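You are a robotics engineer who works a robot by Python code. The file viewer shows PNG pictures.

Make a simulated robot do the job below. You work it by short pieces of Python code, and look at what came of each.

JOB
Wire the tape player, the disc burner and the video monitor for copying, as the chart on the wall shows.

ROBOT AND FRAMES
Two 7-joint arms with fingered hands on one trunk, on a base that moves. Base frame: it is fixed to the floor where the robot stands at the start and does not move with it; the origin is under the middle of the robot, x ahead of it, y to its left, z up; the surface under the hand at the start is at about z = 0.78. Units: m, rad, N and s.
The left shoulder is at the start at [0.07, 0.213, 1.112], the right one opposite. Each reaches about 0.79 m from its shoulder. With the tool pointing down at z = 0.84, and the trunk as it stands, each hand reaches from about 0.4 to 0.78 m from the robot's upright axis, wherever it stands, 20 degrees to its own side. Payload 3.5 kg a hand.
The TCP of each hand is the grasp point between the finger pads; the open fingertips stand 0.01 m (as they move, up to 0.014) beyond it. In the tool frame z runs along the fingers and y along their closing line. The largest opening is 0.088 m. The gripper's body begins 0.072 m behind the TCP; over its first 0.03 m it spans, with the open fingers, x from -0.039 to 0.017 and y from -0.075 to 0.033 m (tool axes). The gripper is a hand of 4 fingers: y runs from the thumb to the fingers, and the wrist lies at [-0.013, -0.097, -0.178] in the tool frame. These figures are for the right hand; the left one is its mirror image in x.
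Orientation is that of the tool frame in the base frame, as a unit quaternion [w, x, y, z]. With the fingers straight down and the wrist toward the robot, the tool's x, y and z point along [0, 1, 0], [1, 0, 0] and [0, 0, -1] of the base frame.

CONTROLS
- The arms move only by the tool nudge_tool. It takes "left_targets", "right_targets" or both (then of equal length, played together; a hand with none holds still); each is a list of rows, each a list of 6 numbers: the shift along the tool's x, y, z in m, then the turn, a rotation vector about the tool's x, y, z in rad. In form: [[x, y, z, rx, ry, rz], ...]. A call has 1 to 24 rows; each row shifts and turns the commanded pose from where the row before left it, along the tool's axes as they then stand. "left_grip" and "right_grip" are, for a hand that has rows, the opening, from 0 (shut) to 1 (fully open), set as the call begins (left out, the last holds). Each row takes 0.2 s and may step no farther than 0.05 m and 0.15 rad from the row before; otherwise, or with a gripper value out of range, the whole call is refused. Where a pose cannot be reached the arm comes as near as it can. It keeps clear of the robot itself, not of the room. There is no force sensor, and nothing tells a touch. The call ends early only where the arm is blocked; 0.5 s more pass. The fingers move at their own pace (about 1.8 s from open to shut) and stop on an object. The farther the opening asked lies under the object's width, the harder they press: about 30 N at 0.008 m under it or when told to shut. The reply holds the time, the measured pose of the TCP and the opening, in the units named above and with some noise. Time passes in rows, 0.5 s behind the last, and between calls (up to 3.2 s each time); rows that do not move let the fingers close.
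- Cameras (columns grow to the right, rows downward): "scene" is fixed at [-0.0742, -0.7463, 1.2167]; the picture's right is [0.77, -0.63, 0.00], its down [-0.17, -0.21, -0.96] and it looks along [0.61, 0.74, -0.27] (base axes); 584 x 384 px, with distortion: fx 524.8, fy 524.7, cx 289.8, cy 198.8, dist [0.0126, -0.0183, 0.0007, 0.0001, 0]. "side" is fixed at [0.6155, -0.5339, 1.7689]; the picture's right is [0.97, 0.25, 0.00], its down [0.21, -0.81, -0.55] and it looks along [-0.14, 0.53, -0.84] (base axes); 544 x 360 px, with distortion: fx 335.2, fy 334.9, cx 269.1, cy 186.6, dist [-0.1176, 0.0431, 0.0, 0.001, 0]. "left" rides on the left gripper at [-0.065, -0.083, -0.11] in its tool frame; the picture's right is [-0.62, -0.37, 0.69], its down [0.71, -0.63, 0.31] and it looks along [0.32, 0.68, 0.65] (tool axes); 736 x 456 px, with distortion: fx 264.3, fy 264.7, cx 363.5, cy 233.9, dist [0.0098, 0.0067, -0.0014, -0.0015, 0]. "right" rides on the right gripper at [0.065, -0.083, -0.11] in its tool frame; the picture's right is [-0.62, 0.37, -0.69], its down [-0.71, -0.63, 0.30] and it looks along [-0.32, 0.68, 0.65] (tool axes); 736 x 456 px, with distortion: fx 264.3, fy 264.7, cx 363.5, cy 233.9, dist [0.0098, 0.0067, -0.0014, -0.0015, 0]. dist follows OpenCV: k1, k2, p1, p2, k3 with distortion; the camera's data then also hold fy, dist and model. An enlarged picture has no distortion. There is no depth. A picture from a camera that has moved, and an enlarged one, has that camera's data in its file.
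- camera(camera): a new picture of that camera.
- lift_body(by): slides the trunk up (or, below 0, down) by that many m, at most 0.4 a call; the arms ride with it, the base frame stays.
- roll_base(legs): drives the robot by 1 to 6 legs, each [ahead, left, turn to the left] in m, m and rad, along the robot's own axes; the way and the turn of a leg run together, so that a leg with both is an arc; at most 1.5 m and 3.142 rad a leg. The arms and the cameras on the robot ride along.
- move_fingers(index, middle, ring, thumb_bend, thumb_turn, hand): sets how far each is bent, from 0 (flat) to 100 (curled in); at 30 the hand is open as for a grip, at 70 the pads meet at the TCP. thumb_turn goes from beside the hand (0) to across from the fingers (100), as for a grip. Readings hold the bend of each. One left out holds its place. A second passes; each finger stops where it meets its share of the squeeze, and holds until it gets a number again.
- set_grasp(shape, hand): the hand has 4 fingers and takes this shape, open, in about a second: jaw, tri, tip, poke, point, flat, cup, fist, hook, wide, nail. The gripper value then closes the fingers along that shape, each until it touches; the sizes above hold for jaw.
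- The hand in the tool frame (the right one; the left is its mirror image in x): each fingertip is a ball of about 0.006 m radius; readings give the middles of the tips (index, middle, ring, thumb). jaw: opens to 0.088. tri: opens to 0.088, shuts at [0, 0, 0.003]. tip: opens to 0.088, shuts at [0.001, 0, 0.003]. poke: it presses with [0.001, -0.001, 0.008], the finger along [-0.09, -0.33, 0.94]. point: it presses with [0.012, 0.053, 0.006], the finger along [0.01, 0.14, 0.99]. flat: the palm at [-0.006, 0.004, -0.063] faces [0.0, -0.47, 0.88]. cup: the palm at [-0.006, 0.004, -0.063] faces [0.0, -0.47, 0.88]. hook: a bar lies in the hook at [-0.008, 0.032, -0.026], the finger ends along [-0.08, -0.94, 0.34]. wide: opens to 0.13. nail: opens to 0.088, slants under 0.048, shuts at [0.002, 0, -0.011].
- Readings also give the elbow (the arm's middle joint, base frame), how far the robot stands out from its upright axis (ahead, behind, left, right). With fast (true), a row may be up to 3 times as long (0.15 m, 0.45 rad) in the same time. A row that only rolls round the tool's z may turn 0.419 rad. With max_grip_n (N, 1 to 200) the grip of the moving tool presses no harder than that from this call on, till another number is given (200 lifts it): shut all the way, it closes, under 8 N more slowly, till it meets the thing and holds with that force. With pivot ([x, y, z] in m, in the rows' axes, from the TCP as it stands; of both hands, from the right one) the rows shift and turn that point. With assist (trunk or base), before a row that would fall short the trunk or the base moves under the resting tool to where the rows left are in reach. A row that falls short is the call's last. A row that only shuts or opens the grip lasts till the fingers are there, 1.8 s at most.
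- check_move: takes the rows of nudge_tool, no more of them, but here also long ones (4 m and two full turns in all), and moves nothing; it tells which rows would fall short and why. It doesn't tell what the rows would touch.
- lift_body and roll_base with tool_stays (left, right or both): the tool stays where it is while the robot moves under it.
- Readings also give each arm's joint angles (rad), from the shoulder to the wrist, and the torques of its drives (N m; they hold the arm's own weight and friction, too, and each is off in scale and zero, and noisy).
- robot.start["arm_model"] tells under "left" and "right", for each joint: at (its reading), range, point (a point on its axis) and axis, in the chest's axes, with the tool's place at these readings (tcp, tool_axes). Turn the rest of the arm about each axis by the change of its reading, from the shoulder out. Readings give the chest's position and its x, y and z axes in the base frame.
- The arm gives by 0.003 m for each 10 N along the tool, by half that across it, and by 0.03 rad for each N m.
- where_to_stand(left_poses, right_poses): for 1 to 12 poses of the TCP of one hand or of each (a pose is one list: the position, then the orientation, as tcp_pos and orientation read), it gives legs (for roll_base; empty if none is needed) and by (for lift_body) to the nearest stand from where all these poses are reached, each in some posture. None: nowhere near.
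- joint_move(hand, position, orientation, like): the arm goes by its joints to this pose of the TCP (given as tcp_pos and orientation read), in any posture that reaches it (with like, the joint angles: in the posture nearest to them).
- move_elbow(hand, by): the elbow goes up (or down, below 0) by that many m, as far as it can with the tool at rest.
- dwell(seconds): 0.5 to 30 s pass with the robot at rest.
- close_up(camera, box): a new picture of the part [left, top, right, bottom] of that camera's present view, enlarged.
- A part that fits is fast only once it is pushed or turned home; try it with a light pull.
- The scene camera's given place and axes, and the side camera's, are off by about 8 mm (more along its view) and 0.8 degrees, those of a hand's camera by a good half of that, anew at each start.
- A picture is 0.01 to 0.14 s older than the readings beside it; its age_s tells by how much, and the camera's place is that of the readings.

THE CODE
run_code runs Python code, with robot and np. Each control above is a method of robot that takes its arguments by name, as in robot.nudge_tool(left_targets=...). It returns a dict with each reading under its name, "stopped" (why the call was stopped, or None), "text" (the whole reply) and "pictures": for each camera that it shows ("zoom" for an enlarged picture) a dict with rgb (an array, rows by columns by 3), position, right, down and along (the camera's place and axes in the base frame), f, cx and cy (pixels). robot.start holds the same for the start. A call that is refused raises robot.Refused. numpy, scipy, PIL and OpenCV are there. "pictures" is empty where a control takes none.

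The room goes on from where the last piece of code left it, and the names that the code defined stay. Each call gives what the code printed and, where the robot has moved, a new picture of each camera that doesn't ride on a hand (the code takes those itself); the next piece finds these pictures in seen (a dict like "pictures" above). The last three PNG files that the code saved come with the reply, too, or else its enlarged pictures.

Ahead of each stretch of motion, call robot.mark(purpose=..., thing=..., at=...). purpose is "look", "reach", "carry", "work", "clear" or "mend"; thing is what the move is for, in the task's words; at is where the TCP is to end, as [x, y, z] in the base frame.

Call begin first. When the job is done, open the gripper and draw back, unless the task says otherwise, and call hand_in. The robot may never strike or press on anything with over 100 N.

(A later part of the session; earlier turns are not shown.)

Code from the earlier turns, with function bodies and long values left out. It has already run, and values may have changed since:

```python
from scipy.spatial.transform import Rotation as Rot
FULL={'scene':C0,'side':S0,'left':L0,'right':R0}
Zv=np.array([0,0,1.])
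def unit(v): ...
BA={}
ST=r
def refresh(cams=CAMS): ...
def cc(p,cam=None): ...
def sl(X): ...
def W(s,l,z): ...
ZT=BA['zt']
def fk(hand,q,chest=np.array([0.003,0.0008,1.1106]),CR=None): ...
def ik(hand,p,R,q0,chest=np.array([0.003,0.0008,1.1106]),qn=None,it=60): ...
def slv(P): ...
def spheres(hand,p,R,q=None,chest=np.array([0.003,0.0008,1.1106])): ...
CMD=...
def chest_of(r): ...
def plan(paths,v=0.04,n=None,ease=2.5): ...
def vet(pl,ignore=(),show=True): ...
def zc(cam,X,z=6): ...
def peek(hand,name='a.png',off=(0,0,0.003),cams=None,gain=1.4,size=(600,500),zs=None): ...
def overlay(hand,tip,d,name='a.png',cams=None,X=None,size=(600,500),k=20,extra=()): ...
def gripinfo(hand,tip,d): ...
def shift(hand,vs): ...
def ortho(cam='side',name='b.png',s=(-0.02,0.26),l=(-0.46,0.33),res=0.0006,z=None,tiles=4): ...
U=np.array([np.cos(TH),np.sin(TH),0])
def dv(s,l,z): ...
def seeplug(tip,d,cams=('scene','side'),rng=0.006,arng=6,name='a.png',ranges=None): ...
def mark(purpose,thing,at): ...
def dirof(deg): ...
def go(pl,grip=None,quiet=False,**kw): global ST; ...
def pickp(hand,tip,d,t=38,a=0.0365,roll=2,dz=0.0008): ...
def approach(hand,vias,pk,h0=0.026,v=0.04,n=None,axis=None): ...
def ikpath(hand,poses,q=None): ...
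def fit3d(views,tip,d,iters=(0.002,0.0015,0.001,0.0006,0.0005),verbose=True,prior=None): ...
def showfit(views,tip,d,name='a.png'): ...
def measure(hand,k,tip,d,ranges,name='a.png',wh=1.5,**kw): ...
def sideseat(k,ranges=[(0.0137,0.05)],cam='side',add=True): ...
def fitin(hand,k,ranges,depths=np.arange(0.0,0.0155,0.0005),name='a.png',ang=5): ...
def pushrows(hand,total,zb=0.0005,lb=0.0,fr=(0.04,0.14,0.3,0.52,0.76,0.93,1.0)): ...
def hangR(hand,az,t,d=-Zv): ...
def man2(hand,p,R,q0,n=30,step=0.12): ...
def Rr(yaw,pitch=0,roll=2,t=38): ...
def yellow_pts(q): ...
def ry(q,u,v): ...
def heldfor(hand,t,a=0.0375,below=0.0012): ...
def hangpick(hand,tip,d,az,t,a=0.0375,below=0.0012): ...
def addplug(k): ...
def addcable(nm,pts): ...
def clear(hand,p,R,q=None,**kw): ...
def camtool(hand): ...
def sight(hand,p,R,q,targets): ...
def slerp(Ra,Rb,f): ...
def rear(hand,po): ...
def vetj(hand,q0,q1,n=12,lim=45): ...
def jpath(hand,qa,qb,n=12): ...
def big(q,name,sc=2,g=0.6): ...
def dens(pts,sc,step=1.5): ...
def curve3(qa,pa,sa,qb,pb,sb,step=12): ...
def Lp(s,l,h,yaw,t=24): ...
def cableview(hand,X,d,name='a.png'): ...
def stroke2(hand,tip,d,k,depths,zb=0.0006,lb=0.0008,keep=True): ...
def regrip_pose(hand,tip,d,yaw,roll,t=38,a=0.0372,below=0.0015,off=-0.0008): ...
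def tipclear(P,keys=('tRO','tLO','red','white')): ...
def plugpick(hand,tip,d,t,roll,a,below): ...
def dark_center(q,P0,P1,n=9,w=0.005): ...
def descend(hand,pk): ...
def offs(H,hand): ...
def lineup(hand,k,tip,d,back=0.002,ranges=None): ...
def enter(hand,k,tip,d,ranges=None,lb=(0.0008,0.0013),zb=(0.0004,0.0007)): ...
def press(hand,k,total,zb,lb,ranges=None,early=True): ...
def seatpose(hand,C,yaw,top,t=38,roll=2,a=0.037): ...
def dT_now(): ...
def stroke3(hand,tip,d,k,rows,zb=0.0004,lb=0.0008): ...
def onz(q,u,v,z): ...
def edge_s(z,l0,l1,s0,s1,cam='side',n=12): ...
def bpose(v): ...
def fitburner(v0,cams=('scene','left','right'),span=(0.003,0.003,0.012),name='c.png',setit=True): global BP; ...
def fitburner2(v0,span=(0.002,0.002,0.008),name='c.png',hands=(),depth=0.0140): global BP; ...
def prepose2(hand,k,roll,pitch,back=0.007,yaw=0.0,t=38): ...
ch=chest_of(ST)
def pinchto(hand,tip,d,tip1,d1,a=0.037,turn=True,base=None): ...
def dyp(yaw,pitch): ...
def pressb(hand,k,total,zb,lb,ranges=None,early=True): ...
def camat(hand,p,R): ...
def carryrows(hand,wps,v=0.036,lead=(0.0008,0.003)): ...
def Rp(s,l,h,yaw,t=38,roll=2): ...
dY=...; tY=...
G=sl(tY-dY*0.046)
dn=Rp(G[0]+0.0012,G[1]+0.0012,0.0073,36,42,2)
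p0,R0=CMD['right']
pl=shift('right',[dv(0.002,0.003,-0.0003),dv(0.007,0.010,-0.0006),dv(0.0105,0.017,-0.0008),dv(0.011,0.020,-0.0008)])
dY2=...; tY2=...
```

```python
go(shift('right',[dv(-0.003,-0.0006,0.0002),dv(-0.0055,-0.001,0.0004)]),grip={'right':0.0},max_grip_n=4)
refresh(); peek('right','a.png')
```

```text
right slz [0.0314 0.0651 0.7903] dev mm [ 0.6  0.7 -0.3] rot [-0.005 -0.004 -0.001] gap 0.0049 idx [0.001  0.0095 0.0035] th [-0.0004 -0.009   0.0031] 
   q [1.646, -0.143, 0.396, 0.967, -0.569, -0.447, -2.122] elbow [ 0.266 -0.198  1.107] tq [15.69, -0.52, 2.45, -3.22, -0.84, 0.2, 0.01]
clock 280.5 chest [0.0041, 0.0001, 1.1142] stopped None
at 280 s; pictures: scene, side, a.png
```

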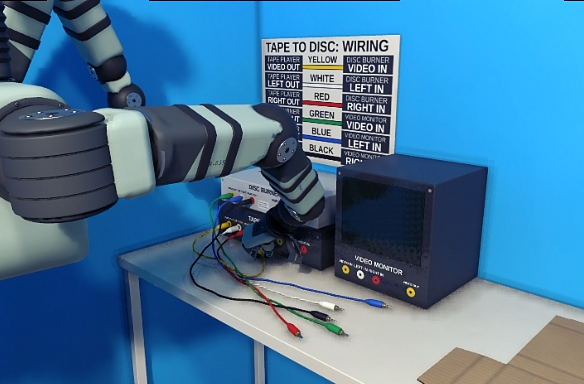

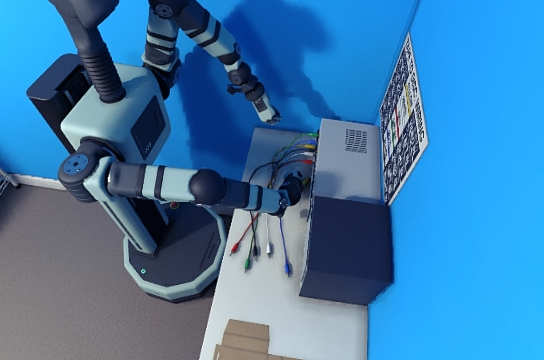

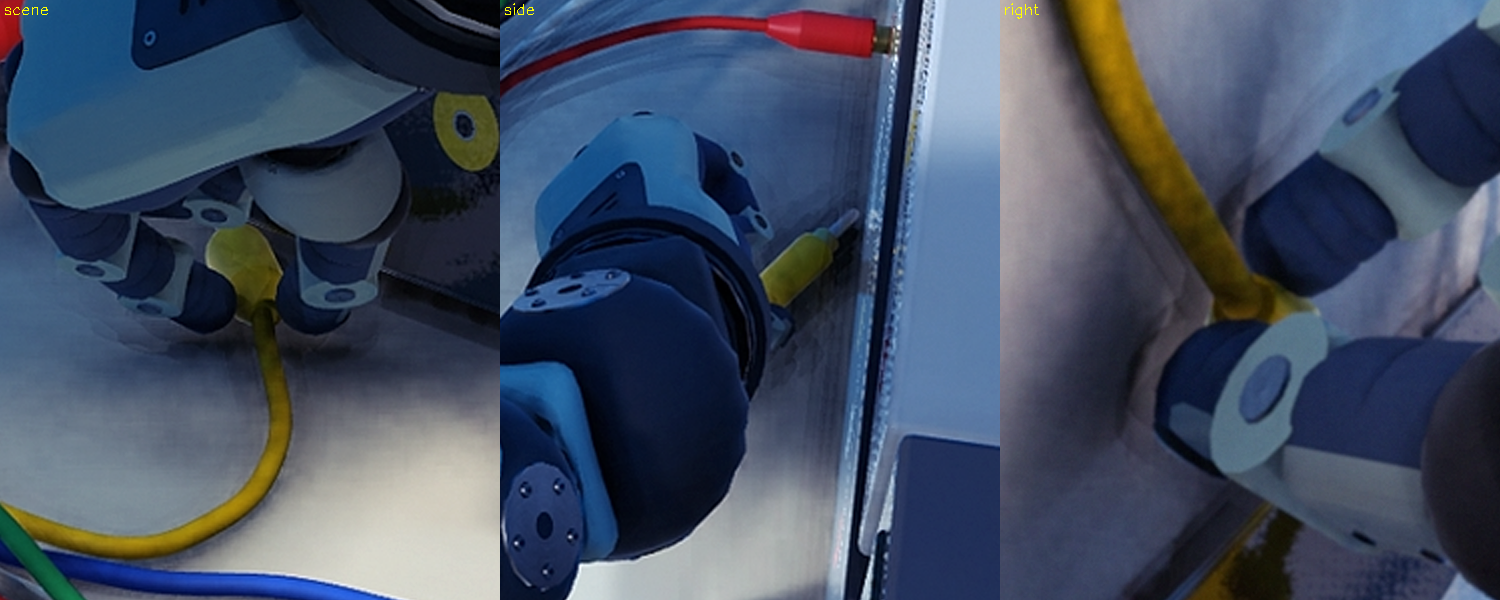

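```python
p0,R0=CMD['right']; Rn=Rot.from_rotvec(Zv*np.radians(-22)).as_matrix()@R0
addcable('green',[(0.031,0.208,.113),(0.055,0.205,.107),(0.078,0.19,.09),(0.097,0.165,.068),(0.112,0.135,.05),(0.125,0.08,.03),(0.14,0.02,.02),(0.152,-0.03,.008)])
pl=plan({'right':[(p0+dv(0.015,-0.012,0.0015),slerp(R0,Rn,0.25)),(p0+dv(0.037,-0.026,0.0003),Rn)]},v=0.03); vet(pl)
go(pl); refresh(); peek('right','a.png')
p,R=camtool('right'); print(sl(p))
tY,dY=seeplug(p+dirof(28)*0.049,dirof(28),cams=('side','scene','right'),name='b.png',rng=0.008,arng=14,ranges={'side':[(0.0,0.035)],'scene':[(0.0,0.04)],'right':[(0.044,0.052)]}); H=gripinfo('right',tY,dY)
```

```text
right 7 rows; ikerr 0.0001 q [ 1.84 -0.1   0.41  1.51 -0.4   0.14 -2.03] {'tape': (16, 1, 0), 'burner': (28, 18, 0), 'monitor': (39, 19, 0), 'table': (3, 0, 0), 'blue': (22, 3, 5), 'green': (14, 5, 5)} | ['every row is in reach']
right slz [0.0674 0.039  0.7916] dev mm [-0.4  0.6  0.7] rot [ 0.001  0.001 -0.003] gap 0.002 idx [0.0016 0.0067 0.0027] th [-0.0005 -0.0083  0.003 ] 
   q [1.854, -0.086, 0.435, 1.529, -0.379, 0.141, -2.042] elbow [ 0.267 -0.216  1.169] tq [14.23, 0.13, 3.17, -2.8, -0.97, 0.25, 0.07]
clock 282.2 chest [0.0025, 0.0017, 1.1104] stopped None
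[0.0691 0.0385 0.7895]
plug tip [0.0233 0.0623 0.7868] yaw 29.4 moved [ 2.6 -1.1  1.4] score 2.58
in hand [-35.8613  12.1799  35.1514] [-0.7249  0.2666  0.6352]
   index a 49.2 up -0.3 lat 7.9 r 7.9
   thumb a 51.5 up 0.9 lat -7.0 r 7.1
at 282 s; pictures: scene, side, a.png, b.png
```

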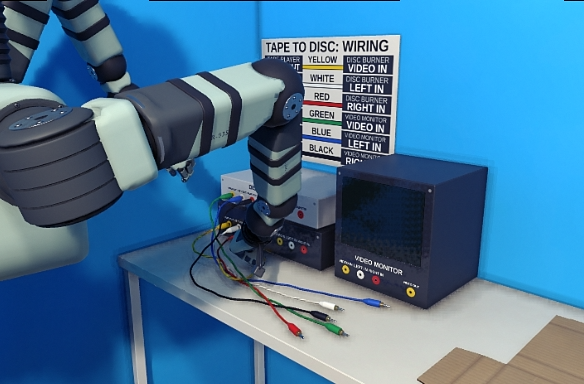

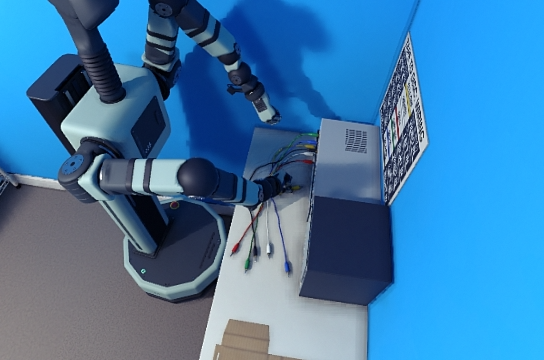

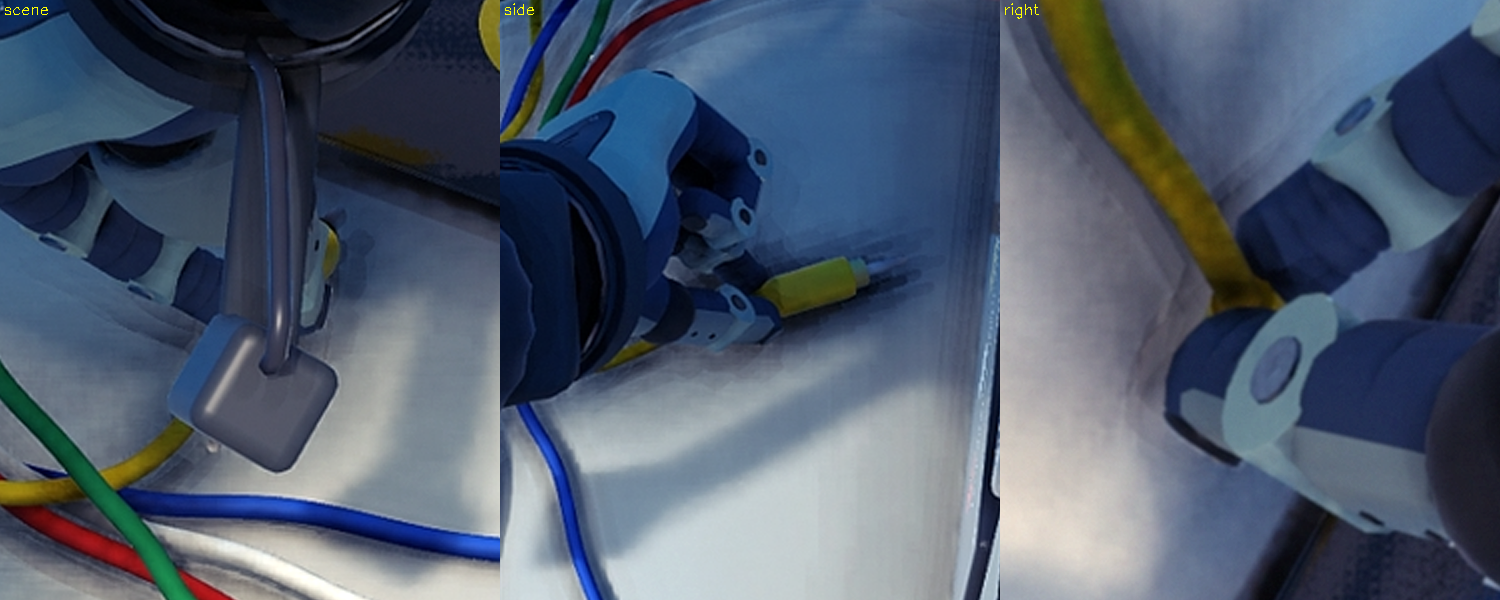

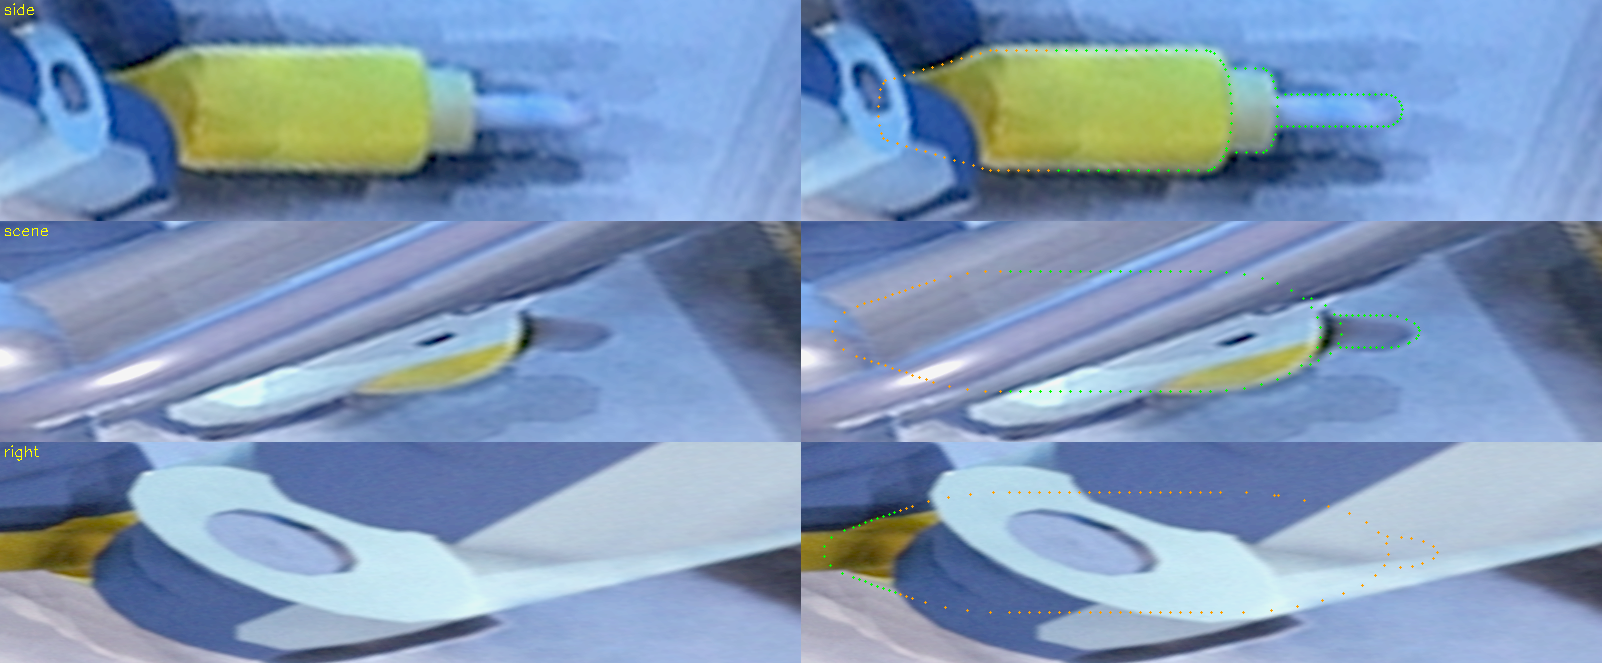

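```python
pk=pickp('right',tY,dY,t=40,a=0.0325,roll=2,dz=0.0019); pk=(pk[0]+dv(-0.001,0,0),pk[1])
p0,R0=CMD['right']; dp=pk[0]-p0; print(sl(pk[0]))
rows=[(p0+dp*w+Zv*z,slerp(R0,pk[1],f)) for w,f,z in ((0,0.1,0.0008),(0.1,0.55,0.0015),(0.5,1,0.0018),(0.9,1,0.0008),(1,1,0))]
mark('mend','yellow cable plug',pk[0]); vet({'right':rows})
go({'right':rows},grip={'right':0.21}); refresh()
tY,dY=seeplug(tY,dY,cams=('side','scene','right'),name='b.png',rng=0.006,arng=10,ranges={'side':[(0.0,0.026)],'scene':[(0.036,0.052)],'right':[(0.04,0.052)]}); H=gripinfo('right',tY,dY)
overlay('right',tY,dY,'a.png',X=tY-dY*0.03)
```

```text
[0.0518 0.0458 0.7899]
right 5 rows; ikerr 0.0000 q [ 1.75 -0.1   0.4   1.22 -0.51 -0.27 -2.12] {'tape': (35, 1, 4), 'table': (2, 0, 4), 'blue': (21, 3, 0), 'green': (14, 5, 0)} | ['every row is in reach']
right slz [0.0527 0.046  0.7897] dev mm [ 0.8  0.2 -0.2] rot [0.    0.003 0.001] gap 0.0197 idx [-0.0001  0.0149  0.0028] th [ 0.0001 -0.0166  0.0022] 
   q [1.765, -0.101, 0.389, 1.239, -0.51, -0.258, -2.112] elbow [ 0.261 -0.211  1.144] tq [14.53, -0.23, 3.04, -3.3, -0.88, 0.22, 0.04]
clock 283.5 chest [0.0025, 0.0015, 1.1104] stopped None
plug tip [0.0209 0.0665 0.7868] yaw 35.1 moved [ 4.3 -0.1  5.7] score 1.53
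in hand [-28.5658   1.872   25.4375] [-0.7673  0.097   0.6339]
   index a 34.9 up -0.7 lat 16.5 r 16.5
   thumb a 38.5 up -0.3 lat -14.8 r 14.8
at 284 s; pictures: scene, side, b.png, a.png
```

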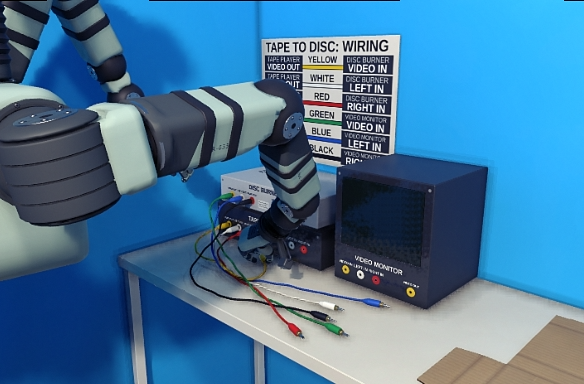

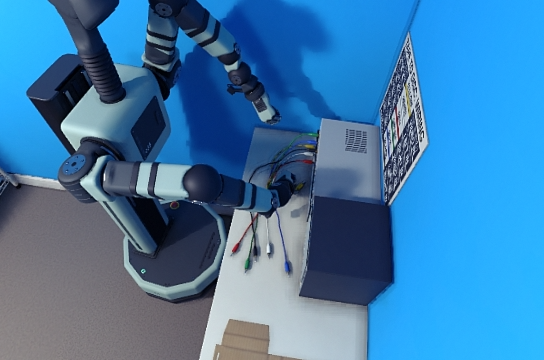

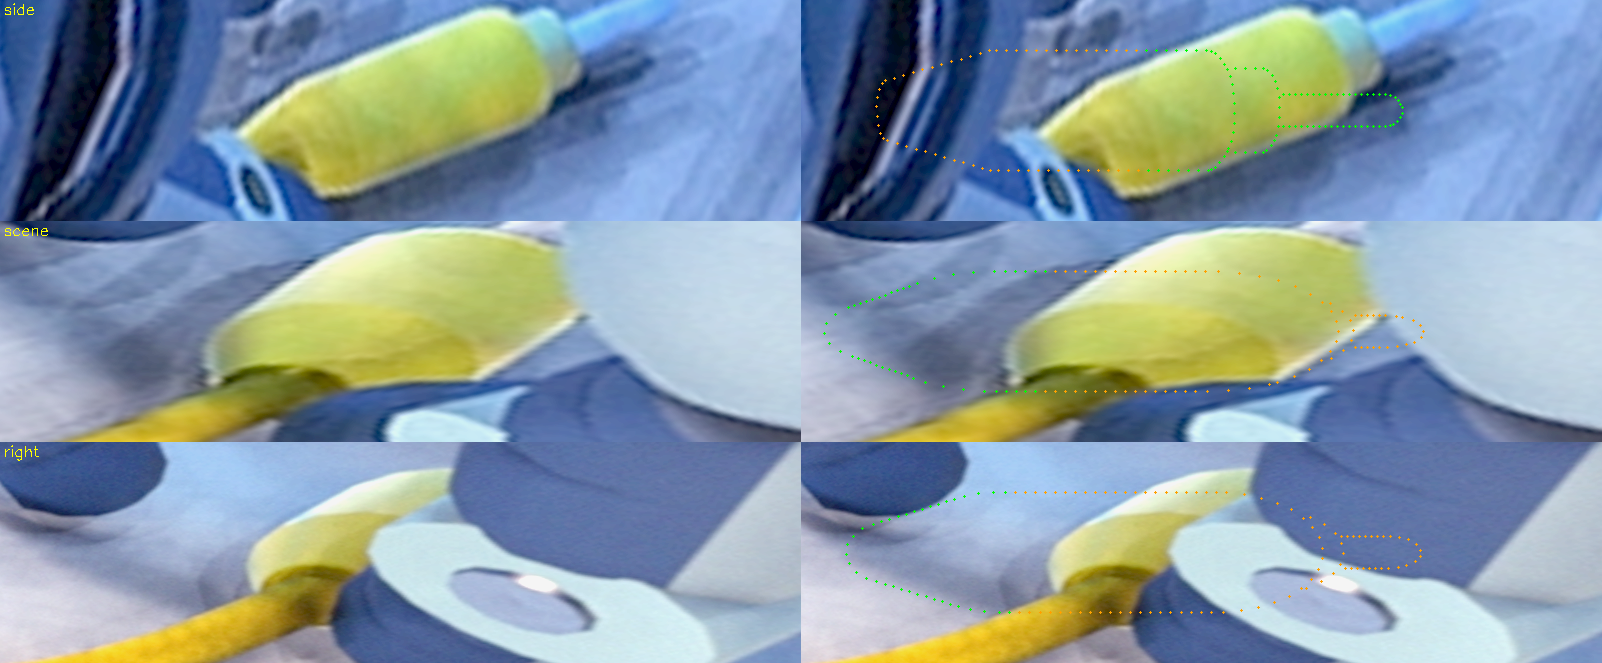

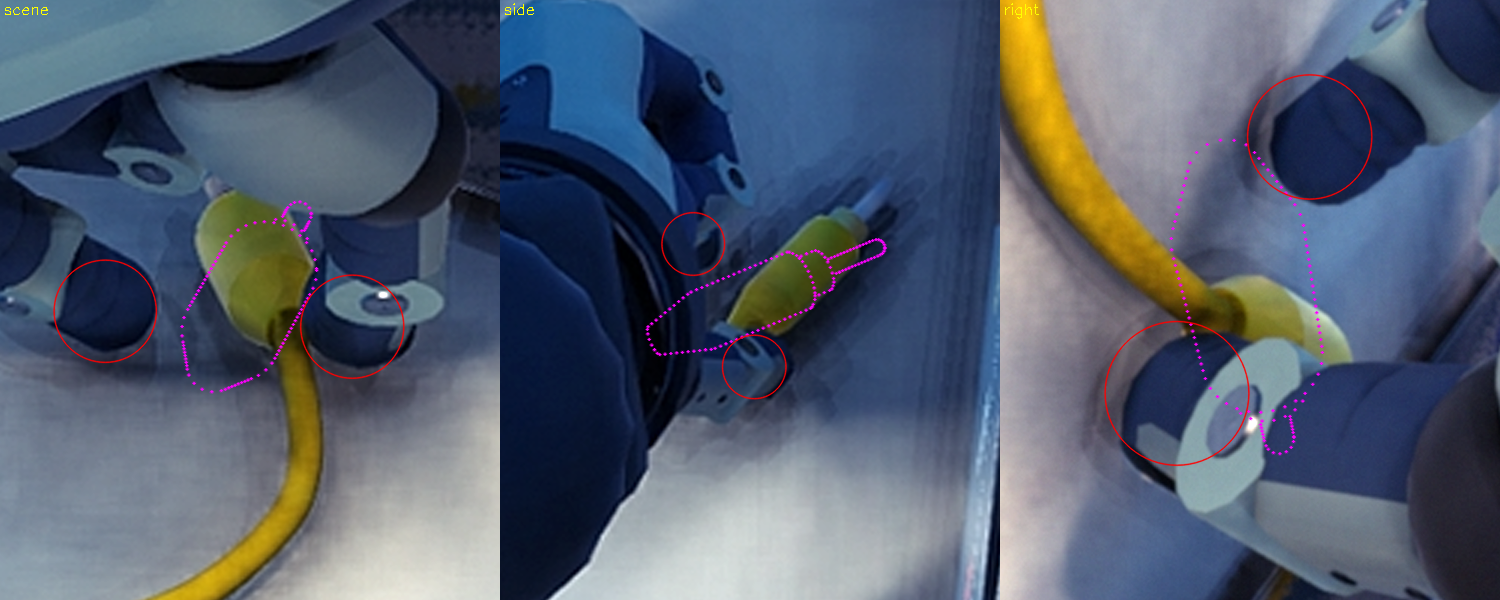

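```python
tY,dY=seeplug(W(0.021,0.083,ZT),dirof(56),cams=('side','scene'),name='b.png',rng=0.006,arng=10,ranges={'side':[(0.0,0.045)],'scene':[(0.025,0.052)]})
def sightX(hand,p,R,q,Xs):
    P,r=spheres(hand,p,R,q,chest=chest_of(ST)); out=[]
    for cam in ('scene','side'):
        o=cc(FULL[cam],cam)['position']
        for X in Xs:
            d=unit(X-o); v=P-o; tt=np.clip(v@d,0,np.linalg.norm(X-o)); out.append(round((np.linalg.norm(v-tt[:,None]*d,axis=1)-r).min()*1000))
    return out
Xs=[BA['sock']['bVI']-U*0.02,W(0.04,0.056,ZT+0.006),W(0.105,-0.2,ZT+0.006)]
pkL=pickp('left',tY,dY,t=40,a=0.0325,roll=2,dz=0.0008); qL=ik('left',*pkL,np.array([2.1,0.0,0.4,2.0,0.8,0.5,-0.3]),ch)[0]; PL,rL=spheres('left',*pkL,qL,chest=ch)
print(qL.round(2),sl(fk('left',qL,ch)[2][3]),{k:c for k,c in clear('left',*pkL,qL,chest=ch).items() if c[0]<30})
qr=np.array(ST['right_joint angles'])
for s,l,h,yaw in [(0.10,-0.2,0.06,-76),(0.10,-0.2,0.06,-30),(0.10,-0.2,0.08,-10),(0.10,-0.26,0.08,-40),(0.10,-0.25,0.08,-20),(0.09,-0.17,0.08,-10),(0.09,-0.14,0.07,0)]:
    po=Rp(s,l,h,yaw,38); q=ikpath('right',plan({'right':[po]})['right']); P,r=spheres('right',*po,q,chest=ch)
    print(s,l,h,yaw,q.round(2),sightX('right',*po,q,Xs),'to left',round((np.linalg.norm(P[:,None]-PL[None],axis=2)-r[:,None]-rL[None]).min()*1000))
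```

```text
plug tip [0.0206 0.0827 0.7868] yaw 58.0 moved [ 0.  -1.4  2. ] score 3.62
[ 1.94 -0.23  0.45  1.66  0.84  0.48 -0.36] [0.2484 0.0922 1.1909] {'tape': (9, 9), 'burner': (25, 13), 'table': (1, 0)}
0.1 -0.2 0.06 -76 [ 2.04  0.    0.71  1.88  1.12  0.51 -0.32] [-12, 14, 37, 151, 101, 14] to left 18
0.1 -0.2 0.06 -30 [ 2.21  0.31  0.24  2.09 -0.16  0.57 -1.67] [-9, 6, 38, 174, 120, 3] to left 120
0.1 -0.2 0.08 -10 [ 2.27  0.39  0.11  2.02 -0.43  0.19 -2.04] [34, 44, 43, 171, 119, 8] to left 125
0.1 -0.26 0.08 -40 [ 2.31  0.38  0.17  2.12 -0.08  0.56 -1.56] [14, 20, 60, 203, 152, 0] to left 161
0.1 -0.25 0.08 -20 [ 2.3   0.46  0.05  2.04 -0.39  0.26 -1.98] [46, 56, 27, 202, 150, -4] to left 166
0.09 -0.17 0.08 -10 [ 2.24  0.32  0.19  2.   -0.38  0.24 -1.97] [22, 30, 63, 146, 93, 36] to left 98
0.09 -0.14 0.07 0 [ 2.18  0.28  0.2   1.92 -0.45  0.12 -2.06] [24, 37, 58, 137, 84, 55] to left 78
at 284 s; pictures: b.png
```

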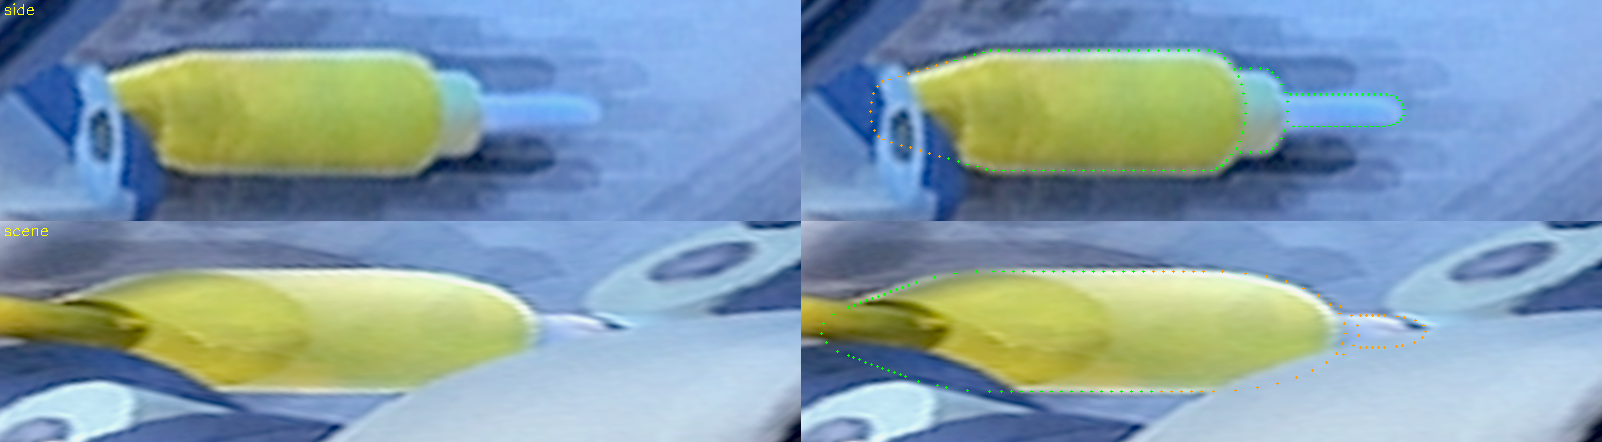

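```python
p0,R0=CMD['right']; wait=Rp(0.095,-0.17,0.08,-10,38)
first=[(p0+dv(0.004,0.0005,-0.0003),R0),(p0+dv(0.012,0.001,-0.0005),R0),(p0+dv(0.017,0.001,-0.0003),R0)]
keep=CMD['right']; CMD['right']=list(first[-1])
rest=plan({'right':[(p0+dv(0.017,-0.002,0.02),R0),(p0+dv(0.025,-0.06,0.055),slerp(R0,wait[1],0.45)),wait]},v=0.04)['right']; CMD['right']=keep
pl={'right':first+rest}; vet(pl)
mark('mend','yellow cable plug',wait[0]); go(pl); refresh()
ortho('side','a.png',s=(-0.02,0.25),l=(-0.3,0.2),res=0.0004)
```

```text
right 13 rows; ikerr 0.0001 q [ 2.25  0.32  0.18  2.02 -0.38  0.25 -1.97] {'tape': (39, 1, 0), 'table': (1, 0, 0), 'blue': (15, 3, 2), 'green': (11, 5, 2)} | ['every row is in reach']
right slz [ 0.0981 -0.1688  0.864 ] dev mm [ 0.9 -0.3  0.1] rot [-0.004  0.002 -0.001] gap 0.02 idx [-0.0001  0.0149  0.0028] th [ 0.0001 -0.0166  0.0022] 
   q [2.255, 0.326, 0.187, 2.035, -0.37, 0.26, -1.977] elbow [ 0.333 -0.335  1.268] tq [12.9, -1.92, 2.61, -2.19, -0.9, 0.25, 0.07]
clock 286.8 chest [0.0022, 0.0002, 1.1108] stopped None
at 287 s; pictures: scene, side, a.png
```

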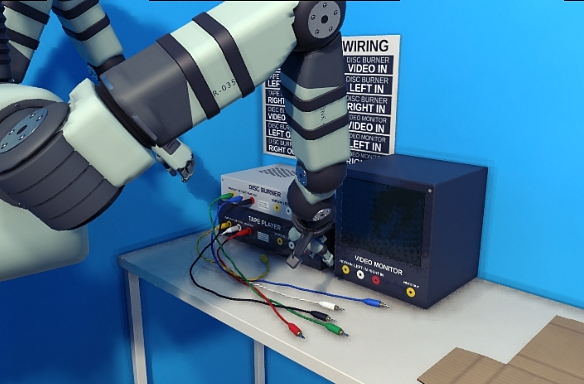

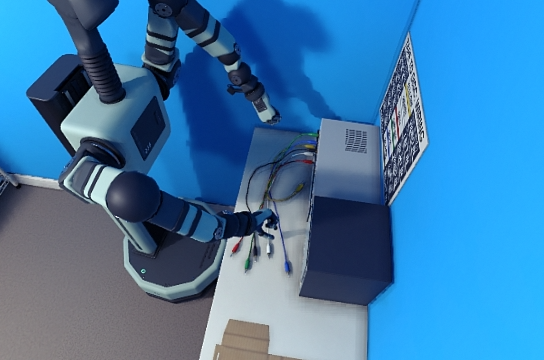

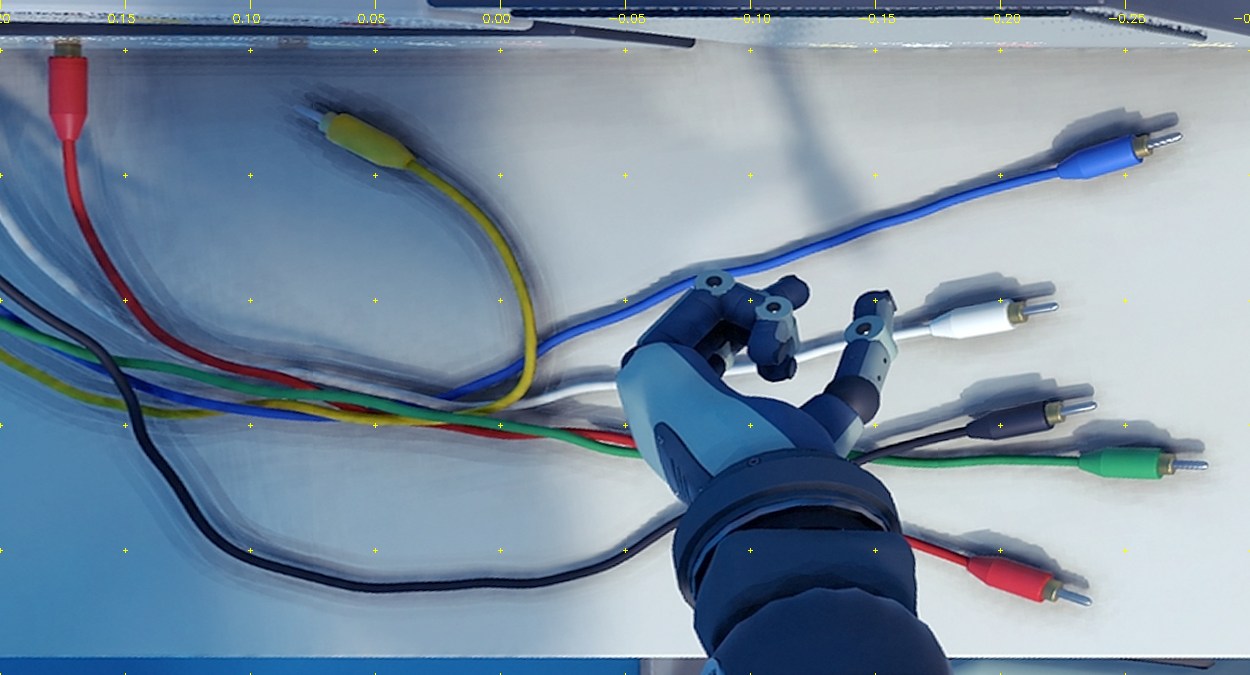

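```python
tY,dY=seeplug(W(0.022,0.082,ZT),dirof(62),cams=('side','scene','left'),name='c.png',rng=0.006,arng=8)
qa=zc('scene',W(0.11,0.05,0.81),4); qb=zc('side',W(0.11,0.05,0.81),5)
big(qa,'a.png',2,0.7); big(qb,'b.png',2,0.7)
```

```text
plug tip [0.0223 0.0797 0.7868] yaw 63.2 moved [-2.2 -1.4  1.2] score 3.52
at 287 s; pictures: c.png, a.png, b.png
```

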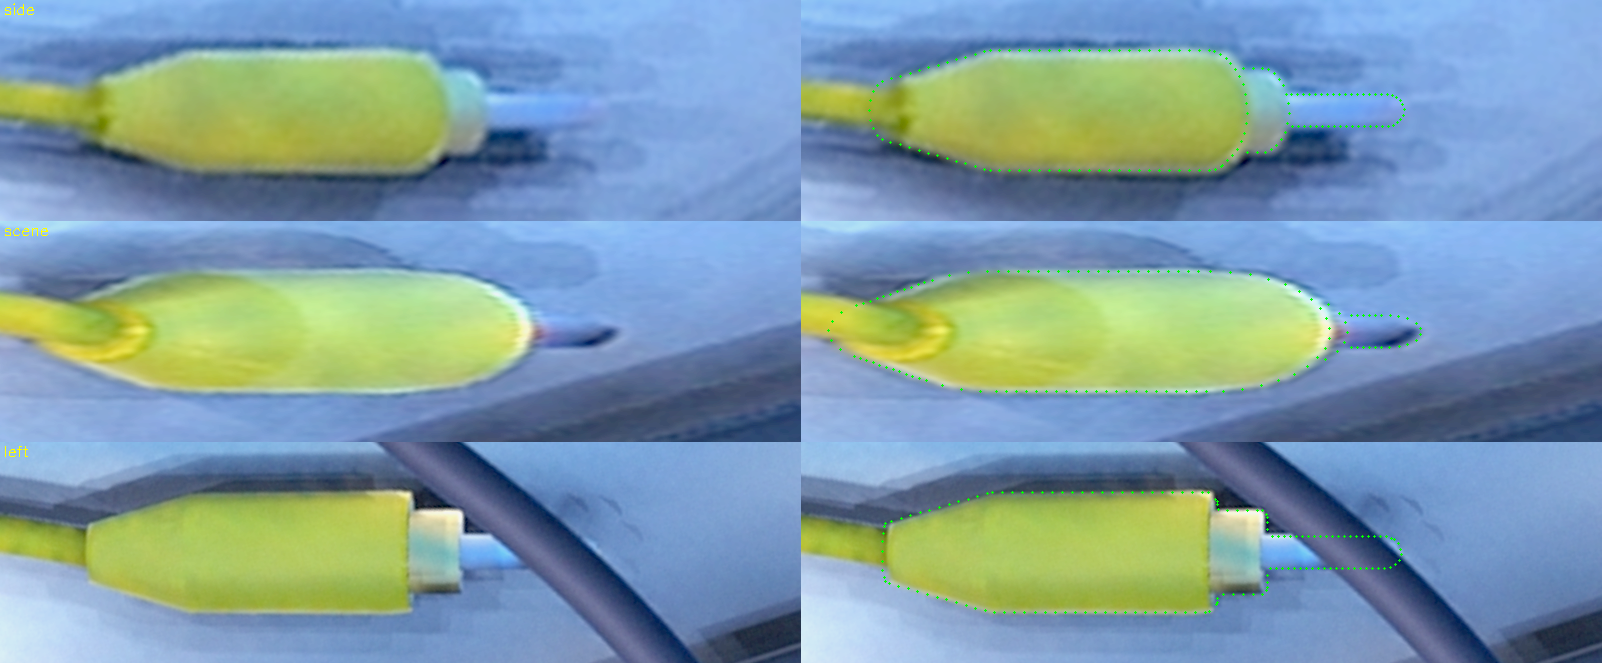

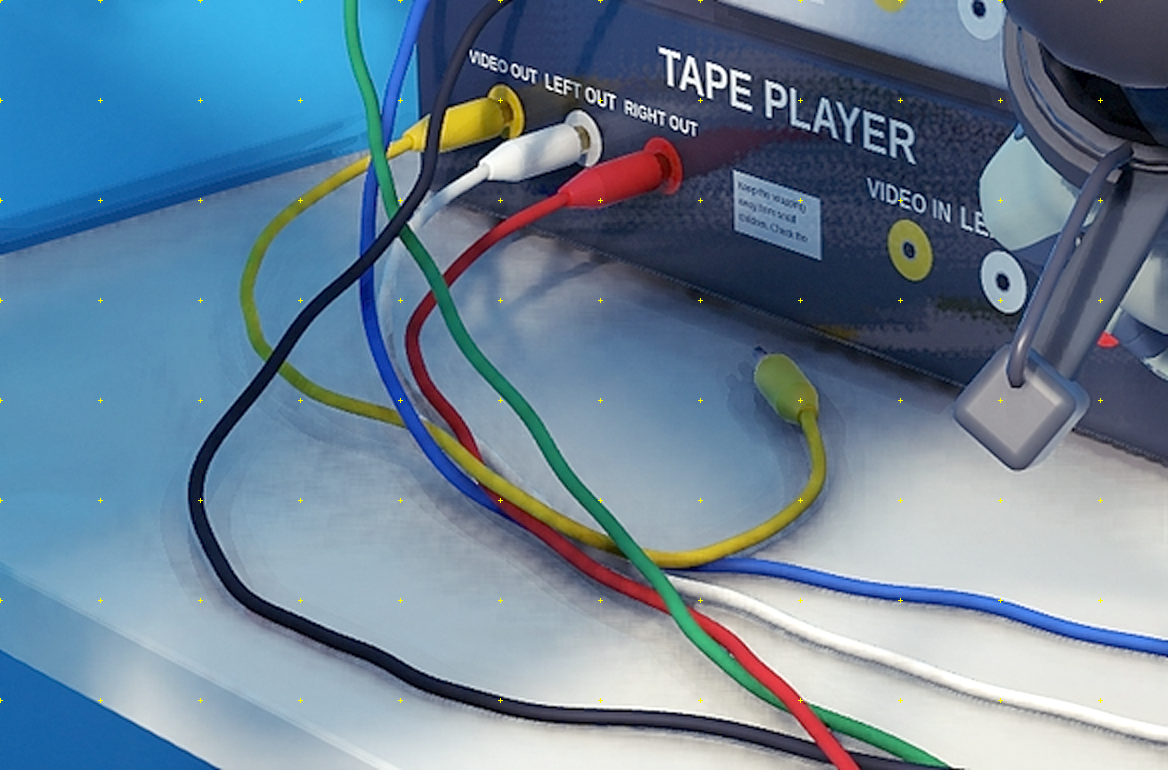

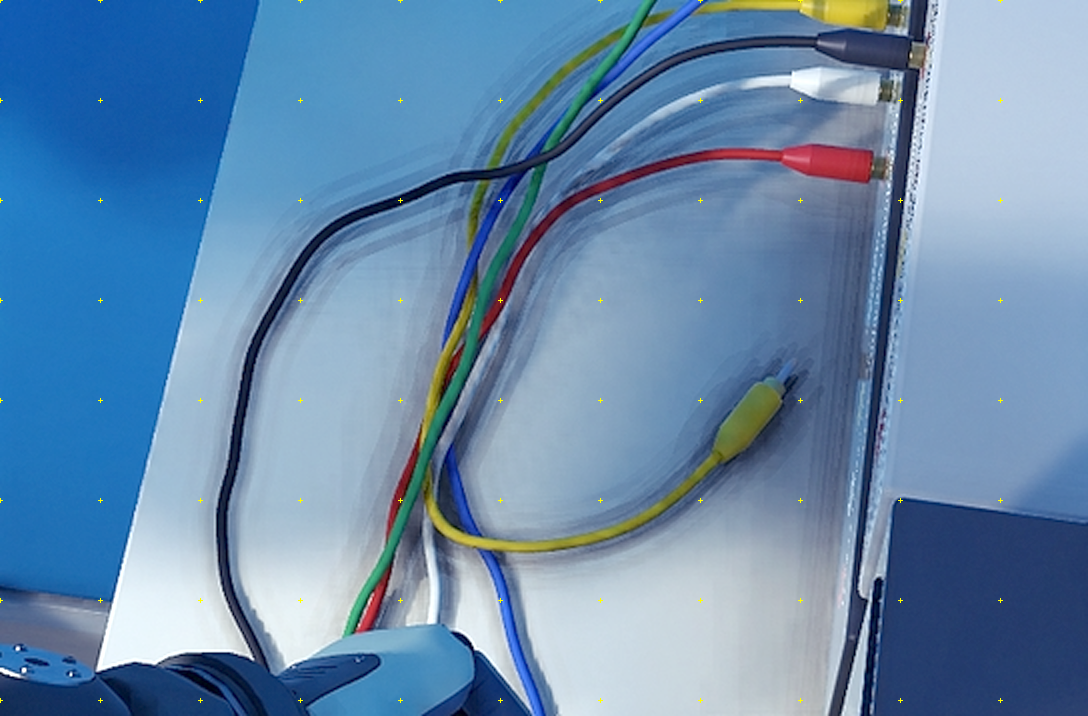

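```python
cg=curve3(qa,[(385,180),(410,240),(445,300),(475,355),(525,405),(560,470),(610,525),(660,580),(700,640),(760,690)],2,qb,[(640,20),(590,90),(550,150),(525,215),(490,280),(470,350),(440,420),(410,500),(380,570),(350,630)],2,step=25); print(cg.round(3))
addcable('green',[(0.031,0.208,.113),(0.055,0.205,.107),(0.078,0.19,.09),(0.097,0.165,.075)]+[tuple(x[:3]) for x in cg[1::2]])
addcable('red',[(0.038,0.144,.04),(0.07,0.14,.034),(0.1,0.125,.022),(0.125,0.095,.012)])
pk=pickp('left',tY,dY,t=40,a=0.033,roll=2,dz=0.0008)
p0,R0=CMD['left']
pl={'left':approach('left',[(W(0.1,0.11,ZT+0.14),slerp(R0,pk[1],0.55)),(pk[0]+dv(0.012,0.003,0.07),slerp(R0,pk[1],0.95))],pk,h0=0.024,v=0.042)}; vet(pl)
q=ikpath('left',pl['left']); print(sl(fk('left',q,ch)[2][3]))
```

```text
[[ 0.112  0.129  0.067  0.   ]
 [ 0.119  0.112  0.06   0.   ]
 [ 0.123  0.098  0.052  0.   ]
 [ 0.129  0.079  0.046  0.   ]
 [ 0.133  0.065  0.04   0.   ]
 [ 0.135  0.048  0.035  0.   ]
 [ 0.139  0.033  0.029  0.   ]
 [ 0.143  0.019  0.023  0.   ]
 [ 0.146  0.002  0.019  0.   ]
 [ 0.149 -0.015  0.016  0.   ]
 [ 0.153 -0.031  0.012  0.   ]
 [ 0.158 -0.046  0.007  0.   ]
 [ 0.16  -0.056  0.003  0.005]]
left 12 rows; ikerr 0.0001 q [ 1.97 -0.4   0.33  1.61  0.79  0.31 -0.18] {'tape': (8, 9, 8), 'burner': (15, 9, 7), 'table': (1, 0, 11), 'black': (31, 1, 5), 'green': (31, 20, 11)} | ['every row is in reach']
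[0.2698 0.0512 1.1919]
at 287 s; pictures: scene, side
```

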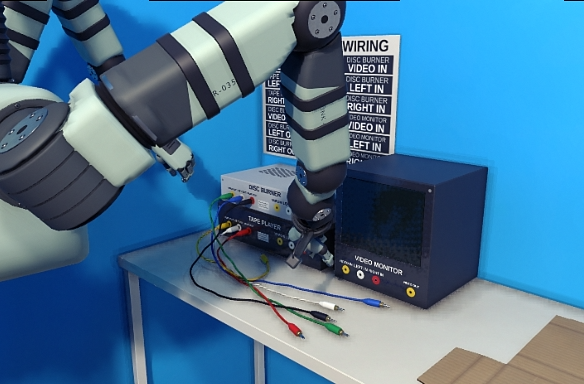

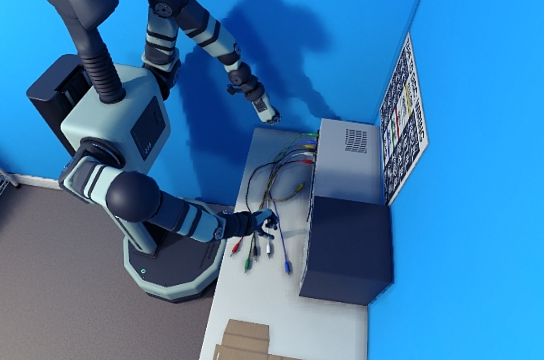

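```python
mark('reach','yellow cable plug',pk[0]); go(pl,grip={'left':0.21}); refresh()
overlay('left',tY,dY,'a.png'); H=gripinfo('left',tY,dY); print(offs(H,'left'))
```

```text
NOTE ['stopped in row 1 (left hand): the arm was blocked; the commanded pose is now the measured one']
STOPPED stopped in row 1 (left hand): the arm was blocked; the commanded pose is now the measured one
Traceback (most recent call last):
  File "code243", line 1, in <module>
    mark('reach','yellow cable plug',pk[0]); go(pl,grip={'left':0.21}); refresh()
                                             ~~^^^^^^^^^^^^^^^^^^^^^^^
  File "code55", line 15, in go
    if r['stopped']: print('STOPPED',r['stopped']); raise RuntimeError('stopped')
                                                    ^^^^^^^^^^^^^^^^^^^^^^^^^^^^^
RuntimeError: stopped
at 288 s; pictures: scene, side
```

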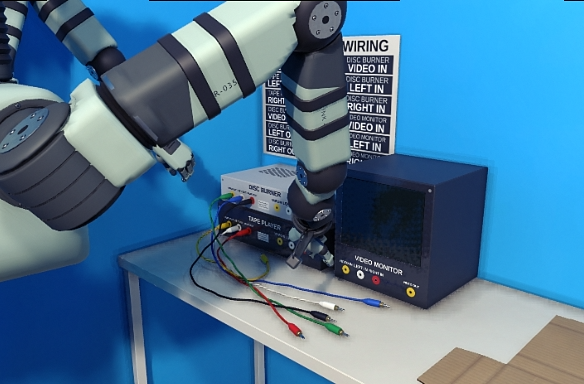

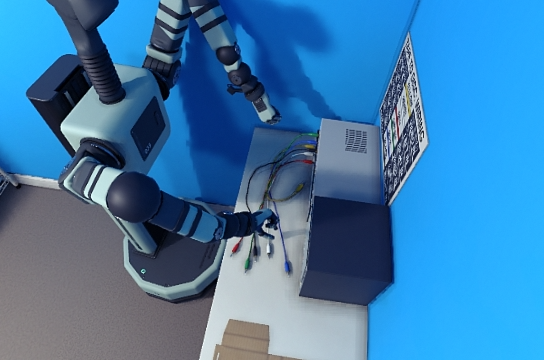

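```python
print(ST['text']); refresh()
q=np.array(ST['left_joint angles']); p,R,pts,_=fk('left',q,chest_of(ST)); print(np.array([sl(x) for x in pts]).round(3))
print({k:c for k,c in clear('left',p,R,q,chest=chest_of(ST)).items() if c[0]<60})
big(FULL['side'],'a.png',2,0.8)
qq=zc('side',pts[3],2.5)
if qq is not None: big(qq,'b.png',2,0.8)
```

```text
clock: 288.3
left_tcp_pos: [0.4364, 0.2523, 0.9671]
left_orientation: [-0.279, 0.902, 0.147, 0.296]
left_finger_gap: 0.0161
left_shape: tip
left_bend: [62.0, 93.0, 95.0, 62.0, 100.0]
left_fingertips: [[0.0, 0.0141, 0.0033], [0.0069, -0.0043, -0.0405], [0.0208, -0.0058, -0.047], [0.0005, -0.0149, 0.002]]
left_joint angles: [2.883, 0.276, 0.12, 2.456, 0.257, 0.237, -1.557]
left_joint torques: [9.51, -0.94, 0.12, -2.12, -0.32, 0.33, 0.01]
left_elbow: [0.1726, 0.2896, 1.375]
right_tcp_pos: [0.5231, -0.113, 0.8646]
right_orientation: [0.324, 0.025, 0.945, -0.029]
right_finger_gap: 0.02
right_shape: tip
right_bend: [61.0, 93.0, 95.0, 61.0, 100.0]
right_fingertips: [[-0.0001, 0.0149, 0.0028], [-0.007, -0.003, -0.04], [-0.0213, -0.0054, -0.0458], [0.0001, -0.0166, 0.0022]]
right_joint angles: [2.253, 0.323, 0.188, 2.035, -0.368, 0.262, -1.977]
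right_joint torques: [12.44, -1.12, 2.71, -1.67, -1.09, 0.32, -0.06]
right_elbow: [0.3069, -0.3028, 1.2677]
left joints allow a turn about the tool's z of: [1.571, -0.175]
trunk travel left (down, up): [-0.675, 0.165]
robot x, y, heading: [0.0018, 0.0003, 0.001]
stands out: [0.537, 0.265, 0.347, 0.367]
chest position: [0.0046, -0.0013, 1.1111]
chest axes: [[1.0, -0.0001, -0.0036], [0.0001, 1.0, 0.0017], [0.0036, -0.0017, 1.0]]
stopped in row 1 (left hand): the arm was blocked; the commanded pose is now the measured one
[[0.518 0.135 1.111]
 [0.51  0.202 1.111]
 [0.486 0.224 1.194]
 [0.402 0.268 1.379]
 [0.289 0.195 1.201]
 [0.26  0.189 1.135]
 [0.226 0.185 1.092]]
{'wallL': (-8, 23)}
at 288 s; pictures: a.png
```

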